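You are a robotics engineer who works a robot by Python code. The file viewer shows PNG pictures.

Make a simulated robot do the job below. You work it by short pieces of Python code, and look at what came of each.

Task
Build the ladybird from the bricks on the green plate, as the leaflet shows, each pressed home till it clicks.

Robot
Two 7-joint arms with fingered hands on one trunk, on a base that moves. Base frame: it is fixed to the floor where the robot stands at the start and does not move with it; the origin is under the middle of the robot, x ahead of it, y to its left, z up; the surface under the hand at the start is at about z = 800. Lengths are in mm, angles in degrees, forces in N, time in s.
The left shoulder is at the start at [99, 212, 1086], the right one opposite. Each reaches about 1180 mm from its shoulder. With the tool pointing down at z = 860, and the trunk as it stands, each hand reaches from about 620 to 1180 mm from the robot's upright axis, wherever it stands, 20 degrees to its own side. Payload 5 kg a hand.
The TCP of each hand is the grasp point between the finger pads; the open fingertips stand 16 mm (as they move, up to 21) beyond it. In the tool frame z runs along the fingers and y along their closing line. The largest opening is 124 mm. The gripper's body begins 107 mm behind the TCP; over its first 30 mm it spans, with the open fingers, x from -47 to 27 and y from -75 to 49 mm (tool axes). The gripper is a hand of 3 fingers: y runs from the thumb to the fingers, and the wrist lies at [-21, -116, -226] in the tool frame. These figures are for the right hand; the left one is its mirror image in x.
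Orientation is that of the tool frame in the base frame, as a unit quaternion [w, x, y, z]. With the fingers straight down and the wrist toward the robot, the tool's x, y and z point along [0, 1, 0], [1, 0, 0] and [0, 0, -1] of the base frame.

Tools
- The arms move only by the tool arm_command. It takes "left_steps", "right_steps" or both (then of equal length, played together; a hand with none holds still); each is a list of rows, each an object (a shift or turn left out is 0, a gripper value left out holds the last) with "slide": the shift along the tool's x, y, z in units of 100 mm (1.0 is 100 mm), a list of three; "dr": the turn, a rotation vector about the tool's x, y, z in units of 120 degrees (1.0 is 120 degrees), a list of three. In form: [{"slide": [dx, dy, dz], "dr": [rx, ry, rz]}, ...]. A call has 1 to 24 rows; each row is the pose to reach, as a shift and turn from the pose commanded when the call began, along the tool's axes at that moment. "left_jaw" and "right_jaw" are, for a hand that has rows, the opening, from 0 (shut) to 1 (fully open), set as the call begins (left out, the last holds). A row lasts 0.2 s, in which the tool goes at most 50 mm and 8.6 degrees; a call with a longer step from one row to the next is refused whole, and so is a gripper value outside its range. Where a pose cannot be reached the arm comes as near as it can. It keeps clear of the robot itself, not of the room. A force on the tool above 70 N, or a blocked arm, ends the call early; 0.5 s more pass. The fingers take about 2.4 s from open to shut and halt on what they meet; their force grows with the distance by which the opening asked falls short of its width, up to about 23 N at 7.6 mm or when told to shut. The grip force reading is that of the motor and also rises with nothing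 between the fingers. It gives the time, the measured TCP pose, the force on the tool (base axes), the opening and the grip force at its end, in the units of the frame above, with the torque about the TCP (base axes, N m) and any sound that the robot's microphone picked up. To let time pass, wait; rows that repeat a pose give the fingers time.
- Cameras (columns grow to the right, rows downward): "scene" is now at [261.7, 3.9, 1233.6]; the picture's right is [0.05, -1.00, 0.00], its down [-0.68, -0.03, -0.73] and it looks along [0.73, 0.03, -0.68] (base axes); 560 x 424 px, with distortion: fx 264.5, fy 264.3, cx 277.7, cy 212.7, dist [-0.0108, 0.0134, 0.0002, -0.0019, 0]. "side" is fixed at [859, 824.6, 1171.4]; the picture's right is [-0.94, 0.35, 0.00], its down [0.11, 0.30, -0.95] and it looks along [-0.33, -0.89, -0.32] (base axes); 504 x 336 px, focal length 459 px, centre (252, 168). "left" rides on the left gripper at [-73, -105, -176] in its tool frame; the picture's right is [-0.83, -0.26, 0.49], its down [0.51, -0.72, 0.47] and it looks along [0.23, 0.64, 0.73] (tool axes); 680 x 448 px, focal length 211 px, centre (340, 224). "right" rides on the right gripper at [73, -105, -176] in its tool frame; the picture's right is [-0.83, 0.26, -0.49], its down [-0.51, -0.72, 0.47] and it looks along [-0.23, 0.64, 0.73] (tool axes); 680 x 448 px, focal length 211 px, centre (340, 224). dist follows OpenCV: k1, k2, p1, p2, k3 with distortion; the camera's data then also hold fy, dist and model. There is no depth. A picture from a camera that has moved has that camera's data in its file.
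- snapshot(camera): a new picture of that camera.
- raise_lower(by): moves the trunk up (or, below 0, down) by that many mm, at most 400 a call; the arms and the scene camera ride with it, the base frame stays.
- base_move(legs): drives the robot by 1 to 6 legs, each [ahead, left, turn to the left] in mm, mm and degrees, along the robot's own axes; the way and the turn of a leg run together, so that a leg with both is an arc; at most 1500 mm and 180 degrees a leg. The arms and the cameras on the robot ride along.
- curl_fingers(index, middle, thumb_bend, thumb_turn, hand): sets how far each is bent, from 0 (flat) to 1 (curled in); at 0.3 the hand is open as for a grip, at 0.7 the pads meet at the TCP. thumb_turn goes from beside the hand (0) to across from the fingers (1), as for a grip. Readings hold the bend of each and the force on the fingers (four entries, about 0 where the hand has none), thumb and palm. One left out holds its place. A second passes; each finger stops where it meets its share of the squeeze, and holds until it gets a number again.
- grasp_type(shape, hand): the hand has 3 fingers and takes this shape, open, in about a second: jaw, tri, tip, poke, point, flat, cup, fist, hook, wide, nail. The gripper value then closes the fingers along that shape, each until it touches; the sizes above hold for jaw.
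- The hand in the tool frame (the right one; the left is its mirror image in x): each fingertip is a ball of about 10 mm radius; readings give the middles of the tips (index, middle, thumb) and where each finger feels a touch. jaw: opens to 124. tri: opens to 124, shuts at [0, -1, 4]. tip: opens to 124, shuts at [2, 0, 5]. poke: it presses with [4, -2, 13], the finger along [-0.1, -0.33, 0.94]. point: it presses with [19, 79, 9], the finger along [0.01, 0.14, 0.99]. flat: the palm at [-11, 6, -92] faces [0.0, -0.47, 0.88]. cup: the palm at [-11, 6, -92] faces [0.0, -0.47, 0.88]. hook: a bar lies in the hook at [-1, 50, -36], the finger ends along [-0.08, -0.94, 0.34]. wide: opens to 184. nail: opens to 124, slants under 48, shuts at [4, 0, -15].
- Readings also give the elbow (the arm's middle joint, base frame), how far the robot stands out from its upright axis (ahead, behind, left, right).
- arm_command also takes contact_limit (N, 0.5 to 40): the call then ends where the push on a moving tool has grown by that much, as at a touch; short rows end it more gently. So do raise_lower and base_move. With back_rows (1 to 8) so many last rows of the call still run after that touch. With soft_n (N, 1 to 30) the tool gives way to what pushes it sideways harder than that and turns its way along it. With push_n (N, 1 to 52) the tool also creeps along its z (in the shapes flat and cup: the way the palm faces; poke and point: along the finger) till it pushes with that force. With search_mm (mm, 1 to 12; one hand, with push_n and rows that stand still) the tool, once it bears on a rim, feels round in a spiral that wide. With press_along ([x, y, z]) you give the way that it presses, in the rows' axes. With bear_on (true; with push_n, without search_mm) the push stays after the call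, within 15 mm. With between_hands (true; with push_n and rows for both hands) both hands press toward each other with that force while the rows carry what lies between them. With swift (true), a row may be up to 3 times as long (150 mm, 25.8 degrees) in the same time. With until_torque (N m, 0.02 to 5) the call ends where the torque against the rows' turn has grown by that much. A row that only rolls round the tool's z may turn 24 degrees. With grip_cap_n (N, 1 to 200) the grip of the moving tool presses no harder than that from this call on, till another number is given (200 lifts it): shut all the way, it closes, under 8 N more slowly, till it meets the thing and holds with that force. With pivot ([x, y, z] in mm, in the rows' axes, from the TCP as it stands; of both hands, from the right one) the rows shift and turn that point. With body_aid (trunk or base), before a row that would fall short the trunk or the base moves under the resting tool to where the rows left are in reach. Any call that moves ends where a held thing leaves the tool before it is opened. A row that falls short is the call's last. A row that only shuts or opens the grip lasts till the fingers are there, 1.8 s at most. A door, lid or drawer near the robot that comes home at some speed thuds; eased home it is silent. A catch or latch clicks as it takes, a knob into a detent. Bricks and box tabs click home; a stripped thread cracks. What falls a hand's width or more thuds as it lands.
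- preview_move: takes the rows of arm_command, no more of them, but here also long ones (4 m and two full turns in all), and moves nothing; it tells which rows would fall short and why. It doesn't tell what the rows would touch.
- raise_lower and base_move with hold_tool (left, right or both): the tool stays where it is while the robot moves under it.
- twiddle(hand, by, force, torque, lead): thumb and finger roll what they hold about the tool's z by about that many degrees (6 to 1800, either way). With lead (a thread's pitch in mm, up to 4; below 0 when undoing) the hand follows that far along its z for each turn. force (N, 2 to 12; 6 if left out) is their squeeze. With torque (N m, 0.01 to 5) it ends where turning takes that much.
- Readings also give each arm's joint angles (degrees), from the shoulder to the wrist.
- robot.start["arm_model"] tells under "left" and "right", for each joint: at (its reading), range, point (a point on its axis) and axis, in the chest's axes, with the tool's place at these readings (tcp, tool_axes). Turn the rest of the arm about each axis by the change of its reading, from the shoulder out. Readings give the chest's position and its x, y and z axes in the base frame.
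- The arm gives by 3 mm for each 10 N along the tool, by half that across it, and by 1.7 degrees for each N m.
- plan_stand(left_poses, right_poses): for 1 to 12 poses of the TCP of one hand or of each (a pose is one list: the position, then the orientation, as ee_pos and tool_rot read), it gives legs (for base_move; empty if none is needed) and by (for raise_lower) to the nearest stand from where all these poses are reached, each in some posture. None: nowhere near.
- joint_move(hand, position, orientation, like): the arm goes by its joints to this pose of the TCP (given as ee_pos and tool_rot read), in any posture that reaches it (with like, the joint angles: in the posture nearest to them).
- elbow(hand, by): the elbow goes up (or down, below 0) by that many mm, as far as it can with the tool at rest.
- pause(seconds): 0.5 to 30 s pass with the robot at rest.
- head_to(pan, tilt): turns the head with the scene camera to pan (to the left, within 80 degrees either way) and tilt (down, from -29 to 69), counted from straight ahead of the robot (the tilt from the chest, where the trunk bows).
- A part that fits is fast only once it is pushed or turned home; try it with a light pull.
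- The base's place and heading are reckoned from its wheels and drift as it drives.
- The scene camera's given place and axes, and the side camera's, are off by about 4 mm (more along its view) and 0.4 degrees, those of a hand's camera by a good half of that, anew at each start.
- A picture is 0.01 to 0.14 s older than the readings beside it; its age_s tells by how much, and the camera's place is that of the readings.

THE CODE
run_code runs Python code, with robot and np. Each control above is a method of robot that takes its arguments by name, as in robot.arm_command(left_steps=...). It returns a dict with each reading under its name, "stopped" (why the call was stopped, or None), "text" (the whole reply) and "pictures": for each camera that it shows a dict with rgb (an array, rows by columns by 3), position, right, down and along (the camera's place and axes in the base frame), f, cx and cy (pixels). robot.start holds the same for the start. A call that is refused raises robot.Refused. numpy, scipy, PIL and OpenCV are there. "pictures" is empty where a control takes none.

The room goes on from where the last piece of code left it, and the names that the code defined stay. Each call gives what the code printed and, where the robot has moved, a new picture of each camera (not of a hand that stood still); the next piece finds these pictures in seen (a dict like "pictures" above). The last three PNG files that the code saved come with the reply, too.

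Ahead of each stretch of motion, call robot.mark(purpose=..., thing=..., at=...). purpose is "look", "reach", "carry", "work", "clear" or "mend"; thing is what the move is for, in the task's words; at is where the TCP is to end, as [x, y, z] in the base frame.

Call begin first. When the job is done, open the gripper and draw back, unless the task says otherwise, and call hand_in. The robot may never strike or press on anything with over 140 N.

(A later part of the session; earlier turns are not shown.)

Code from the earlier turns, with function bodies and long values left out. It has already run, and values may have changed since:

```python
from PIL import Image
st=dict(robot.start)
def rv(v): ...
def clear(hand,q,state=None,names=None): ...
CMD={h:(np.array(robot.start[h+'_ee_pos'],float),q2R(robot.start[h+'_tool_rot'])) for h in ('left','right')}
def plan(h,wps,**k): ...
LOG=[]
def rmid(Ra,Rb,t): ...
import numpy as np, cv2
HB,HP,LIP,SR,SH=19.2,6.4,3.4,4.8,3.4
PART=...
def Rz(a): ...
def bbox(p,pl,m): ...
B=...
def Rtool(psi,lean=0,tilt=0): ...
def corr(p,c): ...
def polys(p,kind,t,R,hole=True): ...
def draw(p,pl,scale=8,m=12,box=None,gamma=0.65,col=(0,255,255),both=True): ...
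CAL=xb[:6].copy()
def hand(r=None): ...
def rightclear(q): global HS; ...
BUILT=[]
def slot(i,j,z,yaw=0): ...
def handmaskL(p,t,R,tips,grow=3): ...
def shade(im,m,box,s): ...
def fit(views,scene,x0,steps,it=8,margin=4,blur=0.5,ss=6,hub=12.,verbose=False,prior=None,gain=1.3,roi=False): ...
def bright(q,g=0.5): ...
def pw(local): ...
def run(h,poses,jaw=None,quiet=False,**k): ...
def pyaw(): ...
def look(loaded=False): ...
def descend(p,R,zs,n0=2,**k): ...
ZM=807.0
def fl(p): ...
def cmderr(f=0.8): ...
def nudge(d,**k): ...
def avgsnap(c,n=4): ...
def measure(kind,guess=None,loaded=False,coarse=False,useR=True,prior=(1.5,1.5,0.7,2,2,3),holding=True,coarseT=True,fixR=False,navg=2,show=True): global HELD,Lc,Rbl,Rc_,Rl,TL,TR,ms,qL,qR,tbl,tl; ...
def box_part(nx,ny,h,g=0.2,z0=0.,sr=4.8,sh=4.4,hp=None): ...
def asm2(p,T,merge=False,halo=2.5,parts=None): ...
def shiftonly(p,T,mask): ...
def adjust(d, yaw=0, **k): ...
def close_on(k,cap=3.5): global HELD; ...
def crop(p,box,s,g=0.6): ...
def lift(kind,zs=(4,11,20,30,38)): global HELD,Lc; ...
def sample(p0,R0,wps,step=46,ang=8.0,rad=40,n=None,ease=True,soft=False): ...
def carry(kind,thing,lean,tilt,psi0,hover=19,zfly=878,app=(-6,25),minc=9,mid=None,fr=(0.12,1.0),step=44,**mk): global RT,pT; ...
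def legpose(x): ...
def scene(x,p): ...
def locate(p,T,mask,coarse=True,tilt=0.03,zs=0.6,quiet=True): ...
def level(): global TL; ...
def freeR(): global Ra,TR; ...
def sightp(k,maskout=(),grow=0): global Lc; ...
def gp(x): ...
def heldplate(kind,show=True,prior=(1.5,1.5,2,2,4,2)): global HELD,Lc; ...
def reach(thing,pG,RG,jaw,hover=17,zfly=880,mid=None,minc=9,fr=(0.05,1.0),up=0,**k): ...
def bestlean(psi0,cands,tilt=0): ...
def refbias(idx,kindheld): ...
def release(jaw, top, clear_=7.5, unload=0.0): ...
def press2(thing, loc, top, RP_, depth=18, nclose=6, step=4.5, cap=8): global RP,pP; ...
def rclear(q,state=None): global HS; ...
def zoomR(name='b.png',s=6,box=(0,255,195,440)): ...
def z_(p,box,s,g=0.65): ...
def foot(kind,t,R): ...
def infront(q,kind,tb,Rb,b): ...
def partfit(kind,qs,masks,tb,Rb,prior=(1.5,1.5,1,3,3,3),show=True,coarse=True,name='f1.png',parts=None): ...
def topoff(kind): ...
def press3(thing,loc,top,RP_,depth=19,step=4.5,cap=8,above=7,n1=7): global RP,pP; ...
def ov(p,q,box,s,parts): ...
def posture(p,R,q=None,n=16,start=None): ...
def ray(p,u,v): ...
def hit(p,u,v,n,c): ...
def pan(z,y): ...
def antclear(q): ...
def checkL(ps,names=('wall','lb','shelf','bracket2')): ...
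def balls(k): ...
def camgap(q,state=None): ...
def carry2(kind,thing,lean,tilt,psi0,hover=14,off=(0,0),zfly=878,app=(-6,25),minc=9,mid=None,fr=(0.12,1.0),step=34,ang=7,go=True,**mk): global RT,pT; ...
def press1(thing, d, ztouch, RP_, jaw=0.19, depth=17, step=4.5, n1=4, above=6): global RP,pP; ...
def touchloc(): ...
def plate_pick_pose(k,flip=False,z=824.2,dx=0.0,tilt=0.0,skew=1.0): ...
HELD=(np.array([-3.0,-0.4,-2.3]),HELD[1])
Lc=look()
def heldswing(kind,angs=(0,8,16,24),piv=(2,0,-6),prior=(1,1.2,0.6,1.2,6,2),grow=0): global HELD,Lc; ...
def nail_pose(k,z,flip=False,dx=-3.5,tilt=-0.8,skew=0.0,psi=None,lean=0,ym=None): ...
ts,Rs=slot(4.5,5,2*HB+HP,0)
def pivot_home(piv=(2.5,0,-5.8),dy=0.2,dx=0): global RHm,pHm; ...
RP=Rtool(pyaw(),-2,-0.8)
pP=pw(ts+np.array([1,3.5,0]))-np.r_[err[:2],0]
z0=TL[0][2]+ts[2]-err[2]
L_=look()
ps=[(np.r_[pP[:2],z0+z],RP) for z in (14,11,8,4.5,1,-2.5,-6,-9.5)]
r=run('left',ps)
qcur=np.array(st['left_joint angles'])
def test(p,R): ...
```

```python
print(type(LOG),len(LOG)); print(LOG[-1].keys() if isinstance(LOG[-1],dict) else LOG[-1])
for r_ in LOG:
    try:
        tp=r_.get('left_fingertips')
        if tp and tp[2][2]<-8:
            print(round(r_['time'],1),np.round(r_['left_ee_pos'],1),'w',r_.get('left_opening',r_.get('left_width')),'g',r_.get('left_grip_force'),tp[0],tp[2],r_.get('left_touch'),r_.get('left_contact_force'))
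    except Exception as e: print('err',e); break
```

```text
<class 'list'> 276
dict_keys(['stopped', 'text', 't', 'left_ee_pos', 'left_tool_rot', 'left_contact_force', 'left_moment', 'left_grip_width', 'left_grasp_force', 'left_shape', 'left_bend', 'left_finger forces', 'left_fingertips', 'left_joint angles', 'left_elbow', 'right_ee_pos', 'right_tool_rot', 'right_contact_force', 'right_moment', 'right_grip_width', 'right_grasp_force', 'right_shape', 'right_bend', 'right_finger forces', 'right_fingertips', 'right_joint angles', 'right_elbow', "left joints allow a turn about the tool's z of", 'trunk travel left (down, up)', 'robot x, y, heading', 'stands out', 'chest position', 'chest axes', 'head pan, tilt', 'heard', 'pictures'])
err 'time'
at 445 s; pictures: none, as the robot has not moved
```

```python
for r_ in LOG:
    tp=r_.get('left_fingertips')
    if tp and tp[2][2]<-8:
        print(round(r_['t'],1),np.round(r_['left_ee_pos'],1),'w',r_['left_grip_width'],'g',r_['left_grasp_force'],tp[0],tp[2],r_.get('left_touch'),r_.get('left_contact_force'),r_['left_finger forces'])
print()
for r_ in LOG:
    tp=r_.get('left_fingertips')
    if tp and tp[2][2]>-8 and r_['left_grip_width']<26:
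        print(round(r_['t'],1),r_['left_shape'],'w',r_['left_grip_width'],'g',r_['left_grasp_force'],tp[0],tp[2],r_.get('left_touch'),r_.get('left_contact_force'))
```

```text
, 5.0, 5.6] [1.2, -10.6, 4.6] None [0.8, 0.7, -0.5]
64.2 tip w 0.2 g 8.0 [-3.7, 4.3, 5.3] [1.2, -10.6, 4.6] [[-7.2, 2.5, 7.0], None, None] [6.0, -2.6, 23.8]
65.7 tip w 0.2 g 8.0 [-4.0, 5.5, 4.8] [1.2, -10.6, 4.6] None [-0.4, -0.3, 0.1]
108.2 tip w 19.0 g 3.8 [-2.1, 19.2, 6.5] [0.0, -23.0, 4.7] None [0.5, -1.3, 4.7]
109.4 tip w 17.7 g 3.3 [-2.1, 19.2, 6.5] [-0.4, -21.9, 4.0] [[-2.4, 15.2, 6.7], None, [-0.1, -17.8, 4.0]] [-0.4, 0.2, -0.9]
112.0 tip w 17.5 g 3.5 [-2.1, 19.2, 6.5] [-0.4, -21.9, 4.0] [[-1.1, 15.1, 6.6], None, [-0.6, -16.3, 4.9]] [-0.6, -0.6, 0.7]
112.9 tip w 17.5 g 3.4 [-2.1, 19.2, 6.5] [-0.4, -21.9, 4.0] [[-2.2, 15.1, 5.5], None, [0.0, -16.7, 3.6]] [-0.1, -0.4, -0.6]
116.4 tip w 17.0 g 0.0 [-2.1, 18.2, 5.8] [-0.1, -18.9, 4.0] None [0.4, 0.2, -0.1]
118.3 tip w 0.0 g 8.8 [-4.5, 6.3, 6.1] [0.3, -8.6, 3.2] None [-0.5, -0.5, 3.3]
119.8 tip w 0.0 g 7.9 [-4.4, 7.0, 4.3] [0.3, -8.6, 3.2] [[-5.8, 7.6, 12.3], None, None] [4.1, -3.5, 25.9]
121.3 tip w 0.0 g 8.0 [-4.1, 6.4, 4.7] [1.0, -9.1, 4.3] None [-0.3, -0.7, -0.8]
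136.8 tip w 0.2 g 4.6 [-3.2, 8.1, 6.1] [-0.1, -10.3, 3.6] None [-0.5, -0.1, 0.4]
138.5 tip w 0.2 g 7.9 [-3.8, 4.1, 5.3] [1.6, -10.0, 3.9] [[-5.0, 5.3, 11.6], None, None] [4.3, -2.6, 25.3]
139.5 tip w 0.2 g 8.2 [-3.4, 6.0, 5.0] [1.6, -8.8, 3.4] None [0.3, 0.5, 0.0]
155.4 tip w 0.0 g 7.3 [-4.1, 6.9, 5.2] [0.1, -11.0, 3.7] None [0.4, -0.5, -0.4]
157.1 tip w 0.0 g 7.9 [-3.8, 3.0, 4.6] [0.7, -11.6, 3.5] [[-4.2, 2.0, 9.9], None, None] [1.6, -2.6, 30.9]
158.4 tip w 0.0 g 8.8 [-3.8, 3.0, 4.6] [1.1, -13.4, 3.7] None [0.8, -0.3, 3.6]
163.3 tip w 0.0 g 8.4 [-3.8, 3.0, 4.6] [1.1, -13.4, 3.7] None [-1.3, -0.2, -0.2]
169.1 tip w 0.0 g 5.5 [-5.2, 0.2, 3.6] [2.0, -12.0, 4.3] [[-3.9, -0.7, 10.8], None, [0.7, -7.9, 10.0]] [-3.9, 5.2, 25.3]
170.0 tip w 0.0 g 8.5 [-4.5, 0.9, 4.3] [1.2, -10.6, 4.1] None [0.0, 0.0, -0.1]
176.6 tip w 25.3 g 3.5 [-1.9, 22.1, 6.0] [-0.2, -26.1, 3.3] [[-1.9, 14.6, 4.9], None, [0.2, -17.1, 3.8]] [-0.2, 0.1, 0.2]
177.9 tip w 25.0 g 3.3 [-1.9, 22.1, 6.0] [-0.2, -26.1, 3.3] [[-1.9, 14.9, 4.9], None, [-0.6, -18.2, 4.1]] [0.3, -0.4, 0.4]
181.6 tip w 24.9 g 3.7 [-1.9, 22.1, 6.0] [-0.4, -26.6, 4.4] [[-1.0, 15.1, 4.4], None, [-1.7, -17.1, 4.1]] [-0.2, 0.4, -0.4]
182.6 tip w 24.8 g 3.7 [-1.9, 22.1, 6.0] [0.3, -25.8, 4.6] [[-0.5, 14.8, 5.4], None, [-0.1, -17.1, 3.6]] [0.2, 0.1, -0.2]
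187.1 tip w 0.0 g 7.6 [-3.7, 7.6, 4.6] [-0.7, -8.1, 3.8] None [0.4, 1.0, -0.1]
188.2 tip w 0.0 g 7.9 [-3.5, 6.2, 4.5] [-0.4, -8.1, 4.1] None [0.0, 0.1, 4.3]
189.2 tip w 0.0 g 8.1 [-4.8, 4.5, 4.9] [0.1, -9.2, 4.1] [[-4.2, 6.4, 13.0], None, None] [0.0, 1.1, 28.2]
190.2 tip w 0.0 g 8.6 [-4.5, 6.7, 4.9] [0.1, -8.3, 4.0] None [-0.3, -0.1, 0.4]
196.6 tip w 24.7 g 3.5 [-1.9, 22.0, 6.1] [0.1, -26.8, 4.3] [[-2.2, 14.6, 4.7], None, [-1.2, -17.0, 4.5]] [-0.7, 0.5, 1.1]
198.2 tip w 9.3 g 0.0 [-3.0, 13.8, 6.0] [-0.4, -17.7, 4.3] None [-0.3, 0.0, 0.0]
202.4 tip w 22.3 g 3.8 [-1.4, 19.8, 4.7] [0.0, -21.9, 3.1] [[-2.1, 15.0, 4.5], None, [-1.2, -16.5, 3.8]] [0.0, 0.7, 0.4]
203.9 tip w 22.5 g 4.8 [-1.4, 19.8, 4.7] [0.0, -21.9, 3.1] [[-2.0, 14.7, 5.4], None, [-0.9, -16.8, 2.8]] [-0.1, 0.7, -0.7]
205.2 tip w 9.2 g 0.1 [-2.6, 14.1, 6.0] [-0.3, -17.6, 4.9] None [1.0, 0.2, -0.2]
221.0 tip w 0.1 g 6.1 [-4.4, 5.8, 5.5] [1.0, -11.4, 3.7] None [-0.4, 0.3, 0.8]
224.4 tip w 0.1 g 5.2 [-4.1, 4.2, 5.4] [0.7, -10.4, 5.1] [[-4.0, 3.5, 11.3], None, [0.0, -4.3, 7.6]] [-1.9, 3.8, 27.8]
225.4 tip w 0.1 g 8.6 [-3.7, 5.5, 4.8] [0.7, -10.4, 5.1] None [0.0, 0.3, -1.4]
260.7 tip w 9.5 g 5.7 [-3.5, 11.2, 4.9] [-0.3, -14.8, 3.3] None [-0.5, -0.8, 0.7]
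262.6 tip w 9.0 g 8.3 [-3.5, 10.0, 3.8] [1.0, -12.3, 3.0] [[-5.5, 9.6, 13.3], None, [-0.5, -15.3, 14.4]] [0.1, 2.7, 18.7]
263.9 tip w 8.0 g 3.3 [-3.5, 10.0, 3.8] [-0.2, -12.7, 2.8] [[-3.6, 10.1, 13.9], None, [5.8, -12.1, 12.4]] [1.5, 0.9, 4.3]
265.4 tip w 7.8 g 6.0 [-3.5, 10.0, 3.8] [-0.2, -12.7, 2.8] [[-5.3, 9.7, 12.5], None, [0.2, -14.4, 15.6]] [2.9, 2.1, 28.9]
266.6 tip w 5.3 g 0.0 [-2.7, 13.5, 5.1] [-0.6, -14.3, 2.8] None [0.0, -0.3, -0.1]
284.3 tip w 0.1 g 7.8 [-3.2, 4.8, 5.1] [0.3, -9.9, 3.3] [None, None, [3.2, -10.8, 13.6]] [-1.5, 6.9, 32.8]
285.5 tip w 0.1 g 8.2 [-5.1, 6.0, 5.5] [0.8, -9.5, 3.1] None [-0.1, -0.4, 0.3]
287.1 tip w 0.1 g 8.1 [-5.1, 6.0, 5.5] [0.8, -9.5, 3.1] None [0.5, 0.7, 0.1]
305.6 tip w 2.7 g 8.4 [-3.6, 12.9, 6.3] [0.0, -15.2, 3.6] [[-6.2, 16.7, 17.8], None, [-1.5, -18.6, 16.1]] [2.8, -6.3, 34.1]
306.7 tip w 2.7 g 7.5 [-3.3, 10.3, 5.2] [-0.1, -10.3, 1.8] [[-2.3, 10.4, 15.0], None, [0.1, -12.5, 12.4]] [-0.6, 3.5, 29.4]
307.8 tip w 0.2 g 5.7 [-2.6, 7.1, 5.8] [0.5, -10.7, 4.2] None [0.1, -0.3, -0.4]
330.7 tip w 0.0 g 0.1 [-3.7, 5.2, 4.6] [-0.4, -14.7, 3.9] None [-0.2, 0.0, -0.1]
332.4 tip w 0.0 g 7.6 [-3.2, 3.9, 5.6] [0.8, -11.3, 2.5] [None, None, [-3.4, -13.9, 13.6]] [1.0, 5.4, 34.5]
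333.9 tip w 0.0 g 8.6 [-3.2, 3.9, 5.6] [-0.3, -13.2, 3.9] [[-3.7, 1.0, 8.7], None, [-3.8, -16.6, 16.2]] [-1.0, 6.2, 33.3]
336.5 tip w 0.0 g 8.0 [-4.8, 3.2, 4.6] [0.3, -11.9, 3.4] [[-5.4, 3.9, 12.1], None, None] [2.9, -2.2, 27.3]
337.2 tip w 0.0 g 7.8 [-4.9, 2.2, 4.7] [0.3, -11.9, 3.4] [[-5.5, 3.8, 13.4], None, None] [1.3, -3.2, 41.7]
339.7 tip w 0.0 g 7.7 [-3.7, 2.0, 3.9] [2.1, -11.5, 4.6] [[-6.5, 4.7, 11.7], None, None] [1.7, -2.6, 33.9]
341.1 tip w 0.0 g 7.4 [-4.1, 2.5, 3.7] [0.7, -13.6, 4.3] None [0.1, 0.8, 0.0]
342.4 tip w 23.2 g 0.0 [-1.9, 20.7, 5.5] [0.2, -22.8, 3.5] None [0.5, 0.6, -0.3]
344.3 tip w 24.8 g 0.0 [-1.9, 20.7, 5.5] [1.2, -22.3, 2.9] [None, None, [-3.2, -26.0, 15.7]] [2.2, 3.4, 39.6]
345.2 tip w 22.7 g 0.1 [-1.9, 20.7, 5.5] [-1.4, -22.7, 4.2] None [0.5, 0.7, 0.5]
351.6 tip w 21.4 g 3.5 [-1.9, 20.6, 4.6] [-0.3, -22.0, 3.7] [[-1.8, 15.1, 6.1], None, [-0.1, -15.7, 4.0]] [-0.2, 0.9, 0.7]
353.1 tip w 21.8 g 3.8 [-1.9, 20.6, 4.6] [-0.3, -22.0, 3.7] [[-2.1, 14.9, 5.4], None, [0.2, -16.2, 4.0]] [0.2, 0.3, 0.0]
358.2 tip w 21.8 g 4.1 [-1.9, 20.6, 4.6] [-0.3, -22.0, 3.7] [[-2.4, 15.5, 4.9], None, [0.5, -15.9, 3.4]] [0.2, 0.3, -0.7]
359.0 tip w 21.8 g 3.3 [-1.9, 20.6, 4.6] [-0.3, -22.0, 3.7] [[-2.1, 14.7, 4.8], None, [0.3, -16.0, 4.1]] [-0.5, -0.7, 0.6]
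359.8 tip w 22.0 g 3.5 [-1.9, 20.6, 4.6] [-0.3, -22.0, 3.7] [[-2.0, 15.4, 5.0], None, [0.1, -17.2, 5.0]] [-0.5, 0.3, 0.7]
360.2 tip w 22.2 g 3.3 [-1.9, 20.6, 4.6] [-0.3, -22.0, 3.7] [[-2.7, 15.7, 5.2], None, [2.4, -19.1, 8.3]] [0.7, 0.9, 3.2]
366.1 tip w 22.4 g 0.1 [-2.2, 22.0, 4.8] [-0.8, -23.3, 5.0] None [-0.5, -0.7, 0.1]
367.6 tip w 22.6 g 0.1 [-2.2, 22.0, 4.8] [-0.7, -20.0, 2.7] [None, None, [-5.5, -23.5, 16.3]] [-1.4, -1.2, 9.4]
369.9 tip w 25.1 g 0.0 [-2.2, 22.0, 4.8] [0.3, -17.0, 2.1] [None, None, [-3.0, -20.3, 15.3]] [-0.2, -2.0, 19.7]
370.9 tip w 25.2 g 0.0 [-2.2, 22.0, 4.8] [-0.4, -24.3, 3.6] None [0.0, -0.4, -1.5]
375.3 tip w 22.5 g 3.1 [-2.3, 20.0, 5.8] [0.2, -25.3, 3.2] [[-1.7, 13.2, 5.4], None, [-0.2, -17.9, 3.9]] [0.5, -0.4, 1.5]
377.0 tip w 24.4 g 3.9 [-1.9, 20.3, 5.0] [-0.4, -27.0, 3.3] [[-1.2, 14.4, 4.4], None, [0.2, -18.7, 4.1]] [1.0, 0.5, 0.8]
381.5 tip w 24.4 g 3.9 [-2.2, 20.4, 5.9] [-0.6, -27.5, 3.8] [[-1.9, 14.0, 5.4], None, [-0.7, -18.0, 3.4]] [0.2, 0.6, 1.6]
382.5 tip w 23.7 g 3.9 [-1.6, 21.8, 6.4] [-0.1, -26.1, 3.7] [[-1.0, 13.8, 5.0], None, [-0.4, -16.2, 3.9]] [-0.1, 0.1, 0.0]
383.3 tip w 23.7 g 3.9 [-1.6, 21.8, 6.4] [-0.1, -26.1, 3.7] [[-1.4, 14.2, 4.8], None, [0.8, -16.8, 4.4]] [0.2, 0.2, 0.4]
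384.2 tip w 23.8 g 4.0 [-1.6, 21.8, 6.4] [-0.1, -26.1, 3.7] [[-0.6, 13.9, 5.2], None, [0.2, -17.3, 3.7]] [-0.5, 1.0, 0.1]
384.6 tip w 23.8 g 3.4 [-1.6, 21.8, 6.4] [-0.1, -26.1, 3.7] [[-1.3, 14.2, 5.3], None, [-0.1, -16.1, 4.0]] [-0.2, 0.4, 0.0]
385.2 tip w 23.8 g 3.4 [-1.6, 21.8, 6.4] [-0.1, -26.1, 3.7] [[-1.2, 13.6, 4.9], None, [0.7, -16.1, 3.7]] [-0.4, -0.3, -0.4]
385.7 tip w 23.8 g 2.9 [-1.6, 21.8, 6.4] [-0.1, -26.1, 3.7] [[-1.1, 13.9, 4.8], None, [0.3, -17.7, 5.0]] [0.3, -0.2, 1.4]
390.9 tip w 23.8 g 0.1 [-2.0, 21.2, 4.7] [0.6, -20.7, 3.7] [None, None, [-4.2, -25.2, 14.4]] [0.1, 1.9, 19.1]
391.9 tip w 23.0 g 0.0 [-2.0, 21.2, 4.7] [0.0, -22.8, 4.3] None [-0.3, 0.2, 0.3]
at 445 s; pictures: none, as the robot has not moved
```

```python
for r_ in LOG:
    tp=r_.get('left_fingertips')
    if tp and tp[2][2]<-8:
        print(round(r_['t'],1),np.round(r_['left_ee_pos'],1),'w',r_['left_grip_width'],'g',r_['left_grasp_force'],tp[0],tp[2],r_.get('left_touch'),r_.get('left_contact_force'),r_['left_finger forces'])
```

```text
32.9 [773.1 -46.6 858.2] w 42.5 g 0.1 [-3.4, 31.4, -14.7] [-3.6, -32.3, -16.9] None [0.0, -0.9, -0.1] [0.1, 0.0, 0.0, 0.0, 0.0, 0.1]
33.4 [773.1 -46.6 858.2] w 42.8 g 0.0 [-3.4, 31.4, -14.7] [-3.6, -32.3, -16.9] None [-0.3, 0.8, 0.7] [0.0, 0.1, 0.0, 0.0, 0.0, 0.0]
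70.0 [ 833.2 -399.5  831.3] w 16.2 g 0.0 [-6.1, 18.0, -13.7] [-3.1, -18.1, -16.4] None [0.1, 0.3, -0.3] [0.1, 0.0, 0.0, 0.1, 0.1, 0.0]
71.9 [ 835.3 -399.7  824.5] w 16.4 g 0.0 [-5.7, 17.1, -15.0] [-3.1, -18.1, -16.4] [[-6.9, 10.9, -5.9], None, None] [-1.8, 0.6, 4.7] [5.1, 0.1, 0.0, 0.0, 0.0, 0.0]
74.0 [ 834.7 -399.9  820.5] w 24.3 g 0.1 [-4.6, 22.5, -14.7] [-3.0, -21.8, -16.8] [[-7.4, 15.7, -4.4], None, [-9.9, -14.8, -6.8]] [0.2, 0.4, 4.3] [0.5, 0.0, 0.1, 0.0, 3.6, 0.0]
75.7 [ 834.2 -398.6  820.8] w 19.8 g 4.7 [-5.0, 19.9, -14.9] [-3.4, -19.8, -16.4] [[-3.9, 12.0, -7.6], None, [-2.6, -11.4, -7.4]] [-2.2, 0.0, 0.6] [4.0, 0.0, 0.0, 0.0, 3.7, 0.0]
78.8 [ 866.4 -361.4  821.9] w 17.4 g 3.7 [-4.9, 17.0, -15.3] [-3.3, -18.2, -18.2] None [0.7, 0.8, 0.7] [0.0, 0.0, 0.1, 0.0, 0.2, 0.1]
79.3 [ 866.4 -361.4  822.2] w 15.0 g 3.3 [-5.1, 16.3, -14.5] [-2.8, -17.1, -18.3] [[-10.8, 10.0, -5.7], None, [-10.9, -10.0, -7.9]] [0.0, 0.8, 0.5] [0.3, 0.0, 0.0, 0.0, 0.4, 0.1]
82.2 [706.4 -19.4 852.7] w 24.0 g 0.1 [-3.6, 22.2, -14.0] [-2.4, -22.2, -17.8] None [0.4, -0.2, 0.2] [0.1, 0.1, 0.1, 0.0, 0.0, 0.0]
84.3 [706.4 -17.1 818.9] w 24.4 g 0.1 [-4.4, 23.2, -13.7] [-2.8, -23.4, -17.4] None [1.6, -1.2, 0.7] [0.0, 0.1, 0.0, 0.1, 0.0, 0.0]
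84.8 [706.4 -16.  819. ] w 24.3 g 0.1 [-4.4, 23.2, -13.7] [-2.8, -23.4, -17.4] None [0.3, -0.3, 1.4] [0.2, 0.1, 0.1, 0.0, 0.2, 0.0]
85.4 [707.2 -18.5 824.1] w 24.1 g 0.1 [-4.4, 22.1, -13.5] [-2.8, -23.4, -17.4] None [-0.1, -0.2, -0.4] [0.0, 0.0, 0.0, 0.0, 0.0, 0.0]
88.1 [707.3 -18.5 824.1] w 0.3 g 6.5 [-7.4, 4.4, -15.7] [-3.7, -7.6, -16.5] None [0.2, -0.4, 0.3] [0.0, 0.0, 0.1, 0.1, 0.0, 0.0]
89.4 [705.1 -19.3 845.7] w 31.1 g 0.0 [-4.0, 25.1, -14.7] [-3.7, -26.6, -15.6] None [0.3, -1.0, 0.3] [0.0, 0.0, 0.0, 0.1, 0.1, 0.0]
91.0 [692.7 -25.6 816.4] w 31.1 g 0.0 [-4.0, 25.1, -14.7] [-3.7, -26.6, -15.6] None [-0.7, 0.0, -0.3] [0.1, 0.0, 0.0, 0.0, 0.0, 0.0]
92.3 [693.9 -25.8 819.2] w 21.0 g 4.8 [-5.5, 17.1, -16.0] [-3.7, -21.1, -17.1] [[-7.8, 12.8, -11.4], None, [-4.9, -13.5, -6.9]] [0.2, 0.2, 5.7] [3.7, 0.0, 0.1, 0.0, 1.0, 0.0]
92.8 [693.8 -25.7 819.2] w 19.2 g 5.3 [-5.5, 17.1, -16.0] [-3.7, -21.1, -17.1] None [-1.4, 0.4, 4.0] [0.0, 0.0, 0.0, 0.1, 0.1, 0.0]
94.1 [692.3 -25.8 839.6] w 11.3 g 2.9 [-4.1, 14.4, -14.7] [-2.8, -17.0, -17.1] [[-7.3, 12.3, -7.0], None, [-7.3, -10.3, -6.3]] [-0.6, 0.4, 0.2] [5.5, 0.1, 0.0, 0.0, 1.5, 0.0]
95.6 [691.8 -25.7 821.8] w 0.0 g 3.8 [-5.8, 7.8, -13.7] [-2.4, -11.7, -16.3] None [-0.2, 0.4, 1.2] [0.0, 0.1, 0.0, 0.0, 0.1, 0.0]
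96.5 [693.8 -24.7 821.7] w 36.4 g 0.1 [-4.2, 27.8, -15.3] [-2.8, -28.9, -15.4] None [-0.4, -0.1, 0.5] [0.1, 0.0, 0.0, 0.1, 0.0, 0.1]
98.6 [673.4 -42.8 825.7] w 37.8 g 0.1 [-4.4, 28.8, -13.2] [-2.1, -30.1, -15.7] None [-0.4, 0.6, -0.7] [0.0, 0.1, 0.0, 0.0, 0.0, 0.0]
99.5 [673.7 -43.6 815.5] w 37.8 g 0.0 [-4.4, 28.8, -13.2] [-2.1, -30.1, -15.7] None [0.1, -0.5, -0.1] [0.0, 0.0, 0.0, 0.1, 0.0, 0.0]
100.7 [672.9 -43.7 816.4] w 22.8 g 3.2 [-5.2, 20.1, -13.8] [-3.0, -24.1, -16.9] [[0.7, 14.2, -7.0], None, [1.8, -16.8, -6.2]] [1.5, 0.7, 6.0] [0.9, 0.0, 0.0, 0.0, 0.8, 0.0]
101.9 [674.1 -43.8 828.8] w 9.6 g 0.1 [-6.0, 12.2, -14.2] [-3.5, -17.9, -17.0] None [-0.1, 0.4, -0.1] [0.0, 0.0, 0.0, 0.0, 0.0, 0.1]
103.0 [672.6 -43.7 857.3] w 35.9 g 0.1 [-4.1, 28.2, -13.8] [-2.4, -29.4, -15.2] None [-0.6, -0.5, 0.7] [0.1, 0.0, 0.0, 0.0, 0.1, 0.0]
403.4 [ 564.2 -125.7  840.7] w 47.8 g 0.1 [-3.1, 33.3, -13.5] [-2.4, -34.4, -16.4] None [-0.2, -0.1, -0.9] [0.0, 0.0, 0.0, 0.0, 0.1, 0.1]
404.3 [ 563.  -122.3  811.2] w 47.4 g 0.1 [-3.1, 33.3, -13.5] [-2.8, -33.8, -16.3] None [-0.2, -0.6, 0.9] [0.0, 0.0, 0.1, 0.1, 0.1, 0.0]
405.4 [ 564.3 -123.   804.2] w 47.9 g 0.1 [-3.1, 33.3, -13.5] [-2.8, -33.8, -16.3] [[-8.4, 28.9, -3.8], None, None] [0.4, 0.5, 0.2] [0.8, 0.1, 0.1, 0.0, 0.0, 0.1]
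406.5 [ 562.9 -123.1  804.7] w 40.8 g 3.7 [-3.4, 30.0, -14.4] [-2.5, -32.2, -16.1] [[-1.9, 24.0, -7.9], None, [0.4, -24.8, -8.0]] [0.7, 0.1, 0.2] [3.3, 0.0, 0.0, 0.1, 3.4, 0.0]
407.9 [ 563.3 -124.   825.5] w 40.3 g 3.3 [-3.4, 30.0, -14.4] [-2.5, -32.2, -16.1] [[2.0, 24.2, -6.0], None, [1.8, -24.5, -6.0]] [0.3, -0.1, 0.5] [2.8, 0.0, 0.0, 0.0, 2.9, 0.0]
413.2 [ 818.2 -299.7  861.6] w 40.3 g 3.2 [-3.4, 30.0, -14.4] [-2.7, -30.6, -15.5] [[2.3, 24.1, -6.5], None, [2.9, -23.4, -6.0]] [0.3, 0.3, 0.2] [2.7, 0.0, 0.0, 0.1, 2.7, 0.0]
414.0 [ 820.7 -300.7  856.8] w 40.3 g 3.7 [-3.4, 30.0, -14.4] [-2.7, -30.6, -15.5] [[2.6, 24.1, -5.7], None, [2.4, -24.4, -6.0]] [-0.3, 0.3, 0.0] [2.7, 0.0, 0.0, 0.1, 2.7, 0.0]
414.8 [ 818.7 -301.6  852.3] w 40.3 g 3.8 [-3.4, 30.0, -14.4] [-3.5, -31.6, -15.9] [[1.6, 24.1, -5.6], None, [2.6, -23.5, -5.5]] [-1.0, -0.2, 1.0] [2.9, 0.0, 0.1, 0.0, 2.9, 0.0]
415.2 [ 818.6 -300.5  853.8] w 40.3 g 3.6 [-3.4, 30.0, -14.4] [-2.8, -30.7, -15.4] [[2.1, 23.8, -5.2], None, [1.8, -24.4, -6.1]] [0.7, -0.9, 0.5] [3.0, 0.1, 0.0, 0.1, 2.5, 0.1]
415.7 [ 817.6 -299.7  851.6] w 40.3 g 3.3 [-3.4, 30.0, -14.4] [-2.8, -30.7, -15.4] [[1.7, 23.8, -5.9], None, [2.1, -23.9, -5.7]] [-1.4, 0.3, 1.4] [4.1, 0.0, 0.0, 0.0, 4.1, 0.0]
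416.8 [ 817.7 -299.8  851.1] w 45.7 g 0.2 [-3.1, 33.1, -14.7] [-2.9, -33.8, -14.4] None [0.3, -0.9, 0.5] [0.0, 0.0, 0.1, 0.1, 0.0, 0.1]
417.9 [ 817.1 -300.5  870.5] w 45.7 g 0.1 [-3.1, 33.1, -14.7] [-2.9, -33.8, -14.4] None [0.1, -0.1, 0.1] [0.1, 0.0, 0.0, 0.0, 0.1, 0.1]
419.3 [ 819.6 -302.1  865.4] w 14.5 g 0.0 [-6.4, 14.3, -14.2] [-2.3, -21.4, -15.2] None [-0.3, 0.1, -0.1] [0.0, 0.1, 0.0, 0.0, 0.0, 0.1]
421.1 [ 818.5 -301.6  856.8] w 0.0 g 13.8 [-7.9, 5.6, -16.0] [-2.9, -8.8, -17.5] None [-1.7, 0.8, 13.0] [0.0, 0.0, 0.0, 0.1, 0.0, 0.0]
422.1 [ 817.8 -302.5  854.4] w 0.0 g 13.7 [-8.1, 4.2, -16.8] [-1.4, -8.9, -19.1] None [5.9, -1.9, 24.2] [0.0, 0.0, 0.0, 0.0, 0.0, 0.0]
423.1 [ 819.3 -301.7  870.3] w 0.0 g 13.9 [-8.1, 4.5, -14.8] [-3.1, -9.2, -18.0] None [0.0, 0.4, 1.0] [0.0, 0.0, 0.0, 0.0, 0.0, 0.1]
427.2 [498.7 339.1 817.3] w 47.6 g 0.1 [-2.3, 32.5, -15.5] [-3.1, -34.2, -16.9] None [0.0, -0.7, -1.0] [0.0, 0.0, 0.0, 0.0, 0.0, 0.0]
428.1 [500.7 336.3 812.8] w 47.6 g 0.1 [-2.3, 32.5, -15.5] [-3.1, -34.2, -16.9] None [0.4, -0.9, 0.8] [0.0, 0.0, 0.1, 0.0, 0.0, 0.0]
429.2 [500.1 337.3 804. ] w 47.6 g 0.1 [-2.3, 32.5, -15.5] [-3.1, -34.2, -16.9] None [1.9, -0.7, 0.1] [0.2, 0.0, 0.0, 0.0, 0.0, 0.0]
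430.3 [499.5 336.  803.4] w 41.6 g 3.6 [-4.0, 30.8, -15.3] [-3.0, -30.8, -17.2] [[-3.8, 23.7, -9.6], None, [-0.3, -23.3, -7.6]] [0.6, 0.4, 1.2] [3.4, 0.0, 0.1, 0.1, 3.3, 0.0]
431.8 [499.8 336.2 823. ] w 41.0 g 3.2 [-2.7, 31.0, -14.3] [-3.0, -30.8, -17.2] [[2.5, 24.2, -6.6], None, [2.0, -23.2, -6.1]] [-0.3, 0.4, -1.2] [2.8, 0.0, 0.0, 0.0, 2.7, 0.1]
436.8 [ 844.7 -309.4  863.6] w 40.8 g 3.7 [-4.7, 29.7, -15.9] [-2.3, -31.3, -15.8] [[2.4, 24.4, -5.8], None, [2.7, -24.2, -5.8]] [-0.9, 0.9, -0.4] [2.2, 0.0, 0.1, 0.1, 2.2, 0.0]
437.7 [ 846.8 -309.1  855.4] w 40.8 g 4.3 [-4.7, 29.7, -15.9] [-2.3, -31.3, -15.8] [[4.0, 24.0, -5.4], None, [3.4, -24.2, -6.2]] [-0.5, -0.1, -0.2] [2.2, 0.1, 0.0, 0.1, 2.2, 0.0]
438.1 [ 845.8 -307.8  855.3] w 40.8 g 3.7 [-4.7, 29.7, -15.9] [-2.3, -31.3, -15.8] [[2.9, 24.1, -5.7], None, [3.4, -23.9, -5.6]] [0.7, 0.7, 0.1] [2.2, 0.1, 0.0, 0.0, 2.2, 0.0]
439.0 [ 844.8 -309.1  853.1] w 40.9 g 3.6 [-4.7, 29.7, -15.9] [-2.3, -31.3, -15.8] [[0.8, 23.9, -7.1], None, [2.3, -24.1, -6.8]] [0.4, 0.1, -0.1] [2.9, 0.1, 0.0, 0.0, 2.9, 0.0]
441.0 [ 846.2 -310.7  870.6] w 46.0 g 0.0 [-3.1, 33.3, -13.1] [-1.3, -34.5, -15.4] None [-0.7, -1.2, -0.6] [0.0, 0.1, 0.0, 0.0, 0.0, 0.0]
442.5 [ 848.4 -310.6  868.2] w 13.9 g 0.2 [-6.1, 12.4, -13.8] [-3.0, -20.6, -15.3] None [0.1, -0.2, 0.0] [0.1, 0.1, 0.1, 0.0, 0.1, 0.0]
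444.6 [ 848.9 -309.2  854.4] w 0.0 g 14.0 [-8.6, 5.3, -16.3] [-1.5, -9.5, -18.7] None [5.4, 0.3, 22.9] [0.0, 0.0, 0.1, 0.0, 0.0, 0.0]
at 445 s; pictures: none, as the robot has not moved
```

```python
def sightr(k,grow=0,zp=0.3,navg=3,save='f1.png'):
    global Lc
    Lc=look(); Lc['rgb']=avgsnap('left',navg)['rgb']; t,R=Lc['tool']; p=corr(Lc,CAL); m=handmaskL(p,t,R,Lc['tips'],grow); kind=B[k][0]
    pb=bright(p,0.7) if kind=='spot' else p
    g=lambda x,p:polys(p,kind,np.array([x[0],x[1],x[2]]),np.eye(3))
    x0=np.r_[B[k][1:3],ZM]
    x,e,s_=fit([(pb,m)],g,x0,[.8,.8,.8],blur=1.5,hub=30,margin=6,ss=4,prior=[6,6,0.05])
    x,e,s_=fit([(pb,m)],g,np.r_[x[:2],ZM],[.3,.3,.3],it=10,ss=4,margin=3,blur=0.7,prior=[3,3,zp])
    print(k,x,'+-',s_,'was',np.round(B[k][1:3],1),'rms',round(e,1),'tool-cmd',t-CMD['left'][0],'in tool',R.T@(x-t)); B[k][1:3]=[float(x[0]),float(x[1])]
    pl=g(x,p); box=bbox(p,pl,16); s=int(max(3,min(10,600//max(box[2]-box[0],box[3]-box[1])))); Image.fromarray(shade(draw(p,pl,s,box=box,gamma=0.7),m,box,s)).save(save)
p0,R0=CMD['left']
RG=Rtool(-104,0,-0.8); pG,_=nail_pose('eye2',816.8,psi=-104,dx=-4,ym=0)
print(pG)
robot.mark(purpose='clear',thing='red 2x3 plate (second)',at=fl(np.r_[p0[:2],872]))
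r=run('left',[(np.r_[p0[:2],z],R0) for z in (856,872)])
p0,R0=CMD['left']; d=pG-p0
ps=plan('left',[(np.r_[p0[:2]+0.09*d[:2],888],rmid(R0,RG,0.1),30),(np.r_[pG[:2]-0.07*d[:2],868],RG,30),(pG+[0,0,20],RG)],soft=True,step=42,ang=7)
c=checkL(ps)
if c>9 and len(ps)<=24:
    robot.mark(purpose='reach',thing='white round eye (first)',at=fl(pG))
    r=run('left',ps,jaw=0.2); hand(r); sightr('eye2')
```

```text
[679.86 337.88 816.8 ]
t 445.6 left p [ 848.7 -309.9  870.4] err [-0.13 -0.8  -1.6 ] rot err [ 0.05 -0.04 -0.03] F [0.7, -0.4, -0.4] M [-0.03, 0.01, 0.0] w 0.0 g 14.6 
   q [125.5, 1.0, -85.5, 35.2, 122.5, -82.1, -73.1] elb [523.5, 15.1, 1084.1] stopped None ["left joints allow a turn about the tool's z of: [10.0, -190.0]"]
20 rows {'lb': (181, 5), 'wall': (30, 10), 'shelf': (196, 14), 'bracket2': (77, 10), 'ant': (155, 14)} right arm 153 elbow z 1064 q [120.  64. -84.  70. 125. -95. -96.] q6max 95 ikerr 0.3
t 450.2 left p [677.9 338.2 835.8] err [-1.96  0.32 -1.  ] rot err [0.01 0.13 0.1 ] F [-0.4, -0.9, 0.8] M [0.02, 0.02, 0.0] w 24.3 g 0.1 
   q [120.3, 64.5, -84.3, 70.7, 125.0, -94.3, -96.3] elb [284.8, 462.1, 1066.2] stopped None ["left joints allow a turn about the tool's z of: [80.0, -250.0]"]
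  tips [-5.4, 22.3, -14.9] [-3.2, -23.2, -15.5] touch None ff [0.1, 0.0, 0.0, 0.1, 0.0, 0.1] meanF None
eye2 [678.38 339.46 807.02] +- [0.1  0.24 0.26] was [676.  338.9] rms 4.5 tool-cmd [-1.   0.2 -1.1] in tool [-0.75 -1.65 28.66]
at 450 s; pictures: scene, left, side, f1.png
```

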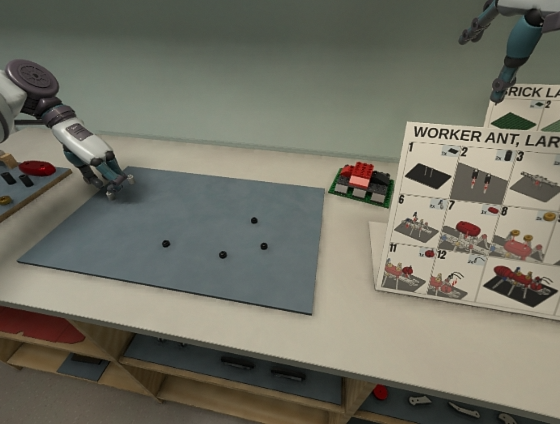

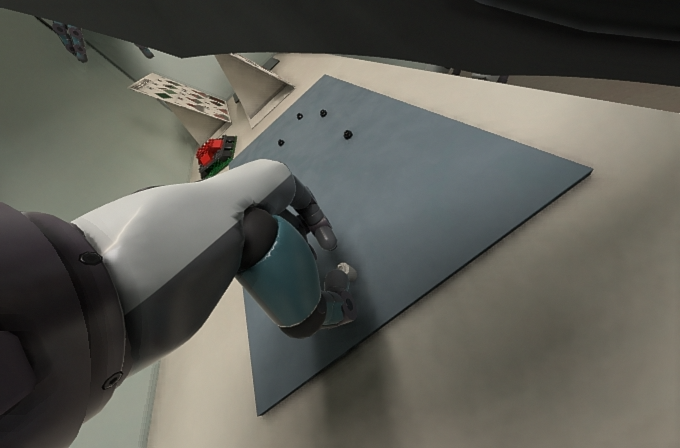

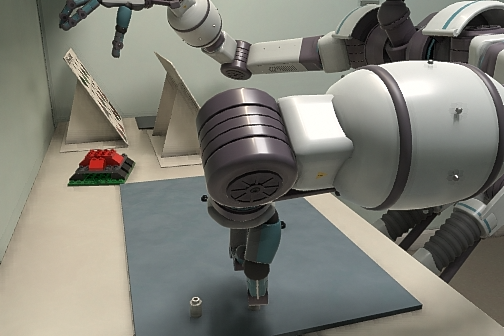

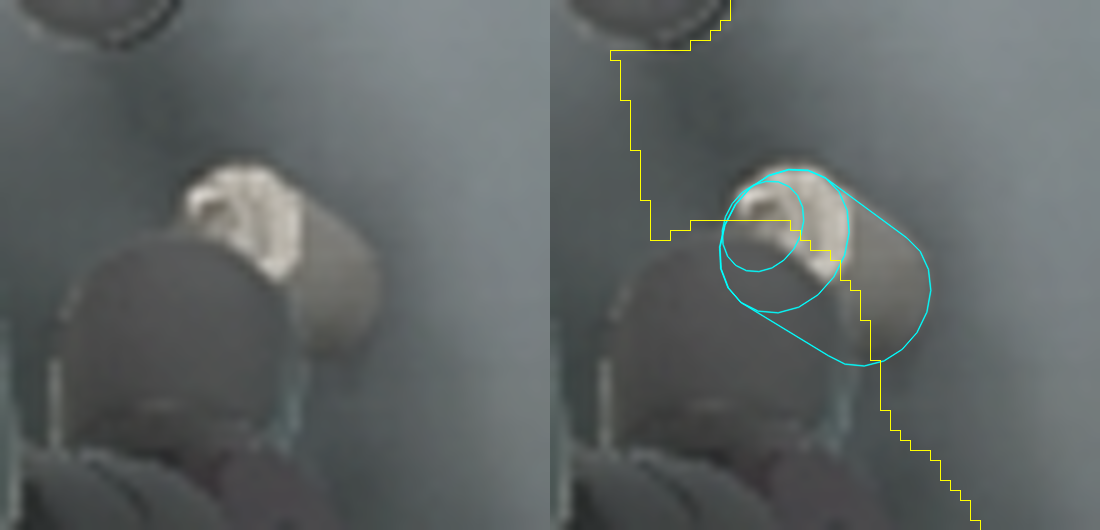

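```python
pG,RG=nail_pose('eye2',816.9,psi=-104,dx=-4,ym=-0.8)
r=descend(pG-cmderr(0.7),RG,[15,9,4,1,0],jaw=0.14); sightr('eye2')
```

```text
t 451.6 left p [681.9 337.  816.9] err [-0.85 -0.5  -0.77] rot err [ 0.11  0.   -0.01] F [-0.3, -0.2, -0.1] M [0.02, -0.01, 0.0] w 16.6 g 0.1 
   q [118.7, 64.0, -84.2, 70.1, 124.6, -93.2, -97.3] elb [290.8, 461.1, 1058.6] stopped None ["left joints allow a turn about the tool's z of: [80.0, -250.0]"]
  tips [-5.0, 18.3, -15.2] [-2.9, -18.4, -17.0] touch None ff [0.0, 0.0, 0.0, 0.0, 0.1, 0.1] meanF None
  above target [-0.85 -0.5  -0.77]
eye2 [678.53 340.05 807.22] +- [0.09 0.22 0.27] was [678.4 339.5] rms 5.1 tool-cmd [-0.67 -0.37 -0.56] in tool [-4.14 -2.1   9.88]
at 452 s; pictures: scene, left, side, f1.png
```

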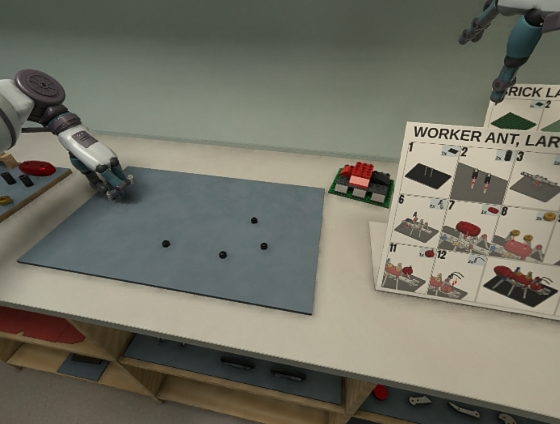

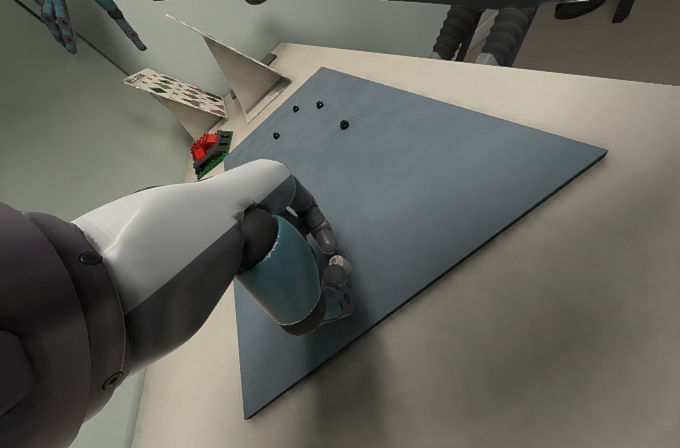

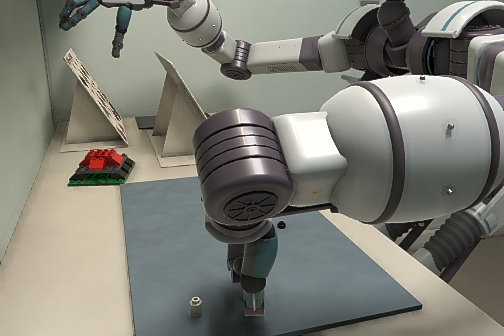

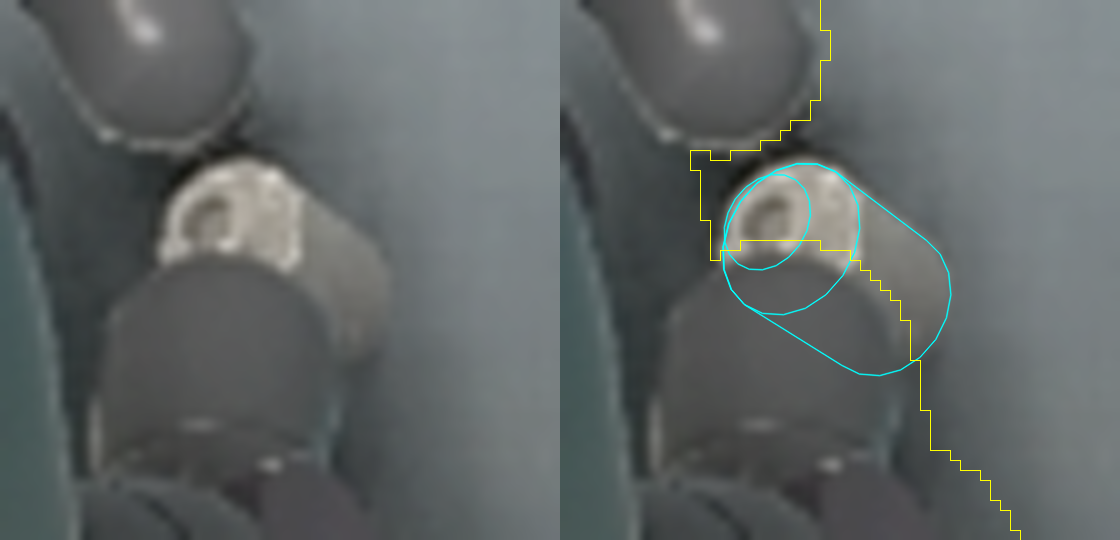

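```python
p0,R0=CMD['left']; p1=p0+R0@np.array([0,-1.2,0.2])
r=run('left',[(p1,R0),(p1,R0),(p1,R0)],jaw=0.0,grip_cap_n=3.5); hand(r)
def heldr(kind,t0,R0_,prior=(1.5,1.5,0.5,4,4),navg=4,grow=0,save='f1.png'):
    global Lc,HELD
    Lc=look(); Lc['rgb']=avgsnap('left',navg)['rgb']; t,R=Lc['tool']; p=corr(Lc,CAL); m=handmaskL(p,t,R,Lc['tips'],grow); pb=bright(p,0.7) if kind=='spot' else p
    h=np.array([0,0,PART[kind]['h']]); top0=t0+R0_@h
    def gp(x):
        Rb=rv(R@np.radians([x[3],x[4],0]))@R0_; return top0+R@x[:3]-Rb@h,Rb
    x,e,s_=fit([(pb,m)],lambda x,p:polys(p,kind,*gp(x)),np.zeros(5),[.3,.3,.3,1,1],blur=0.7,it=12,ss=4,margin=3,prior=prior)
    tb,Rb=gp(x); HELD=(R.T@(tb-t),R.T@Rb); print('fit',x,'+-',s_,'rms',round(e,1),'| top in tool',R.T@(tb+Rb@h-t),'bottom',HELD[0],'axis in world',np.degrees(Rb[:2,2]))
    pl=polys(p,kind,tb,Rb); box=bbox(p,pl,16); Image.fromarray(shade(draw(p,pl,10,box=box,gamma=0.7),m,box,10)).save(save)
heldr('eye',np.r_[B['eye2'][1:3],ZM+0.2],Rz(-104))
```

```text
t 452.7 left p [681.1 338.  816.8] err [-1.94 -0.67 -0.65] rot err [ 0.11  0.   -0.01] F [-0.3, -1.0, 1.1] M [0.02, 0.02, -0.01] w 10.2 g 3.5 
   q [118.7, 63.9, -84.1, 69.7, 124.5, -93.4, -97.5] elb [287.9, 460.0, 1058.7] stopped None ["left joints allow a turn about the tool's z of: [80.0, -250.0]"]
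  tips [-4.7, 13.5, -14.7] [-2.3, -16.1, -17.3] touch [[-4.4, 6.6, -10.1], None, [-2.3, -8.1, -9.7]] ff [2.5, 0.1, 0.0, 0.1, 2.4, 0.0] meanF [-0.15, -0.43, 1.64]
fit [-0.4   0.92  0.24 -0.42  0.27] +- [0.22 0.34 0.41 1.24 0.71] rms 4.3 | top in tool [-4.17 -0.08 -9.28] bottom [-4.07 -0.19  9.92] axis in world [-0.16  0.48]
at 453 s; pictures: scene, left, side, f1.png
```

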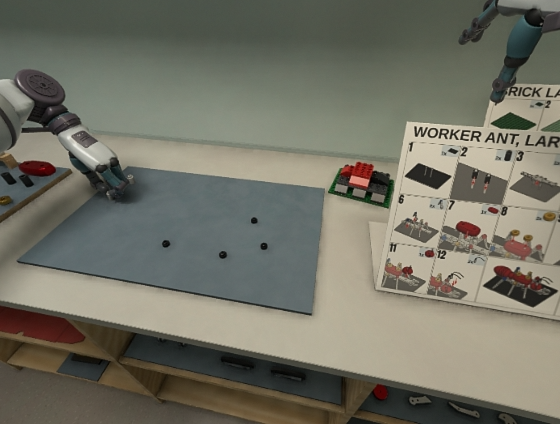

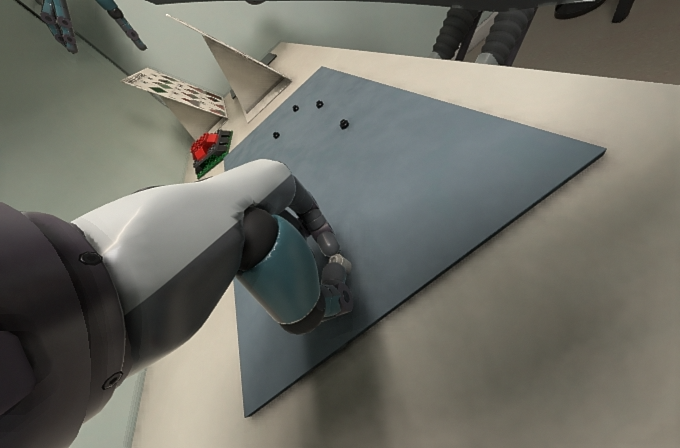

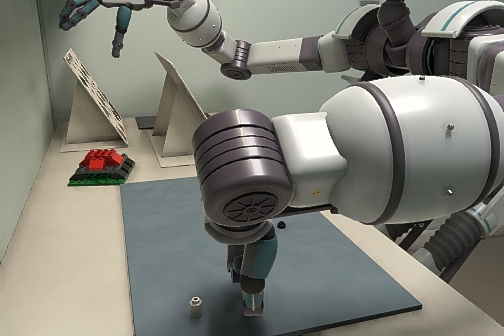

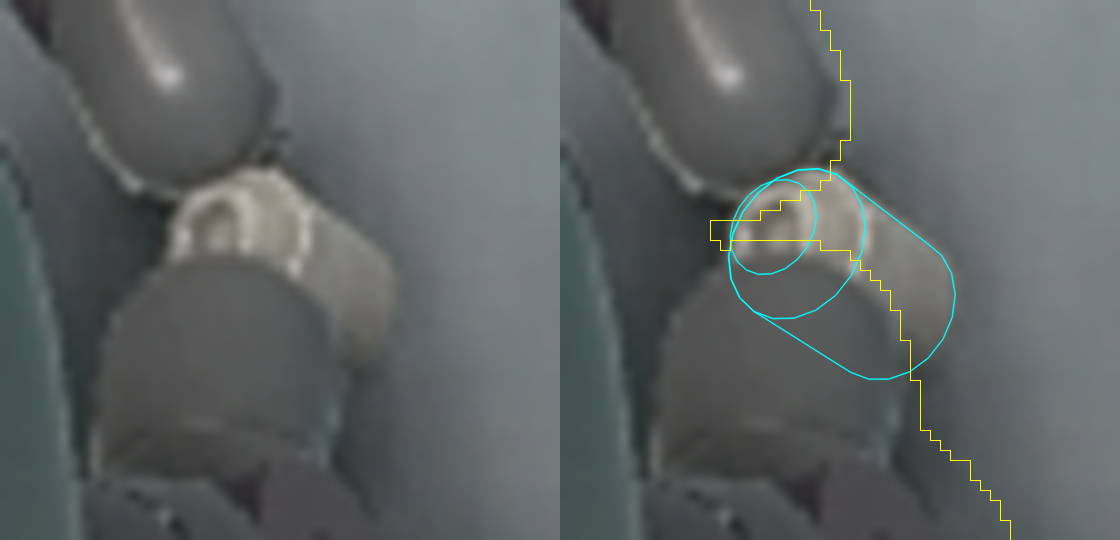

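```python
p0,R0=CMD['left']; H0=HELD
ts,Rs=slot(8.5,5.5,HB+HP,0)
robot.mark(purpose='carry',thing='white round eye (first)',at=fl(pw(ts)+[0,0,13]))
r=run('left',[(p0+[0,0,z],R0) for z in (0.8,1.8,3,4.5)],grip_cap_n=5); hand(r)
t,R=look()['tool']; heldr('eye',t+R@H0[0],R@H0[1],prior=(1.5,1.5,1.5,4,4))
```

```text
t 453.8 left p [681.9 338.5 822.9] err [-1.14 -0.17  0.95] rot err [ 0.11  0.   -0.01] F [0.4, -0.3, 1.0] M [-0.02, 0.0, 0.01] w 8.4 g 4.7 
   q [118.9, 63.9, -83.9, 69.8, 124.5, -93.7, -97.2] elb [288.1, 459.6, 1058.2] stopped None ["left joints allow a turn about the tool's z of: [80.0, -250.0]"]
  tips [-6.0, 14.0, -14.0] [-2.9, -15.4, -16.5] touch [[-3.6, 7.7, -6.7], None, [-2.8, -8.1, -6.4]] ff [3.4, 0.1, 0.1, 0.1, 3.3, 0.1] meanF None
fit [-0.42 -0.74  0.79  0.58  1.  ] +- [0.23 0.44 0.64 1.21 0.61] rms 4.4 | top in tool [-4.59 -0.82 -8.49] bottom [-4.15 -1.13 10.7 ] axis in world [-1.26  0.06]
at 454 s; pictures: scene, left, side, f1.png
```

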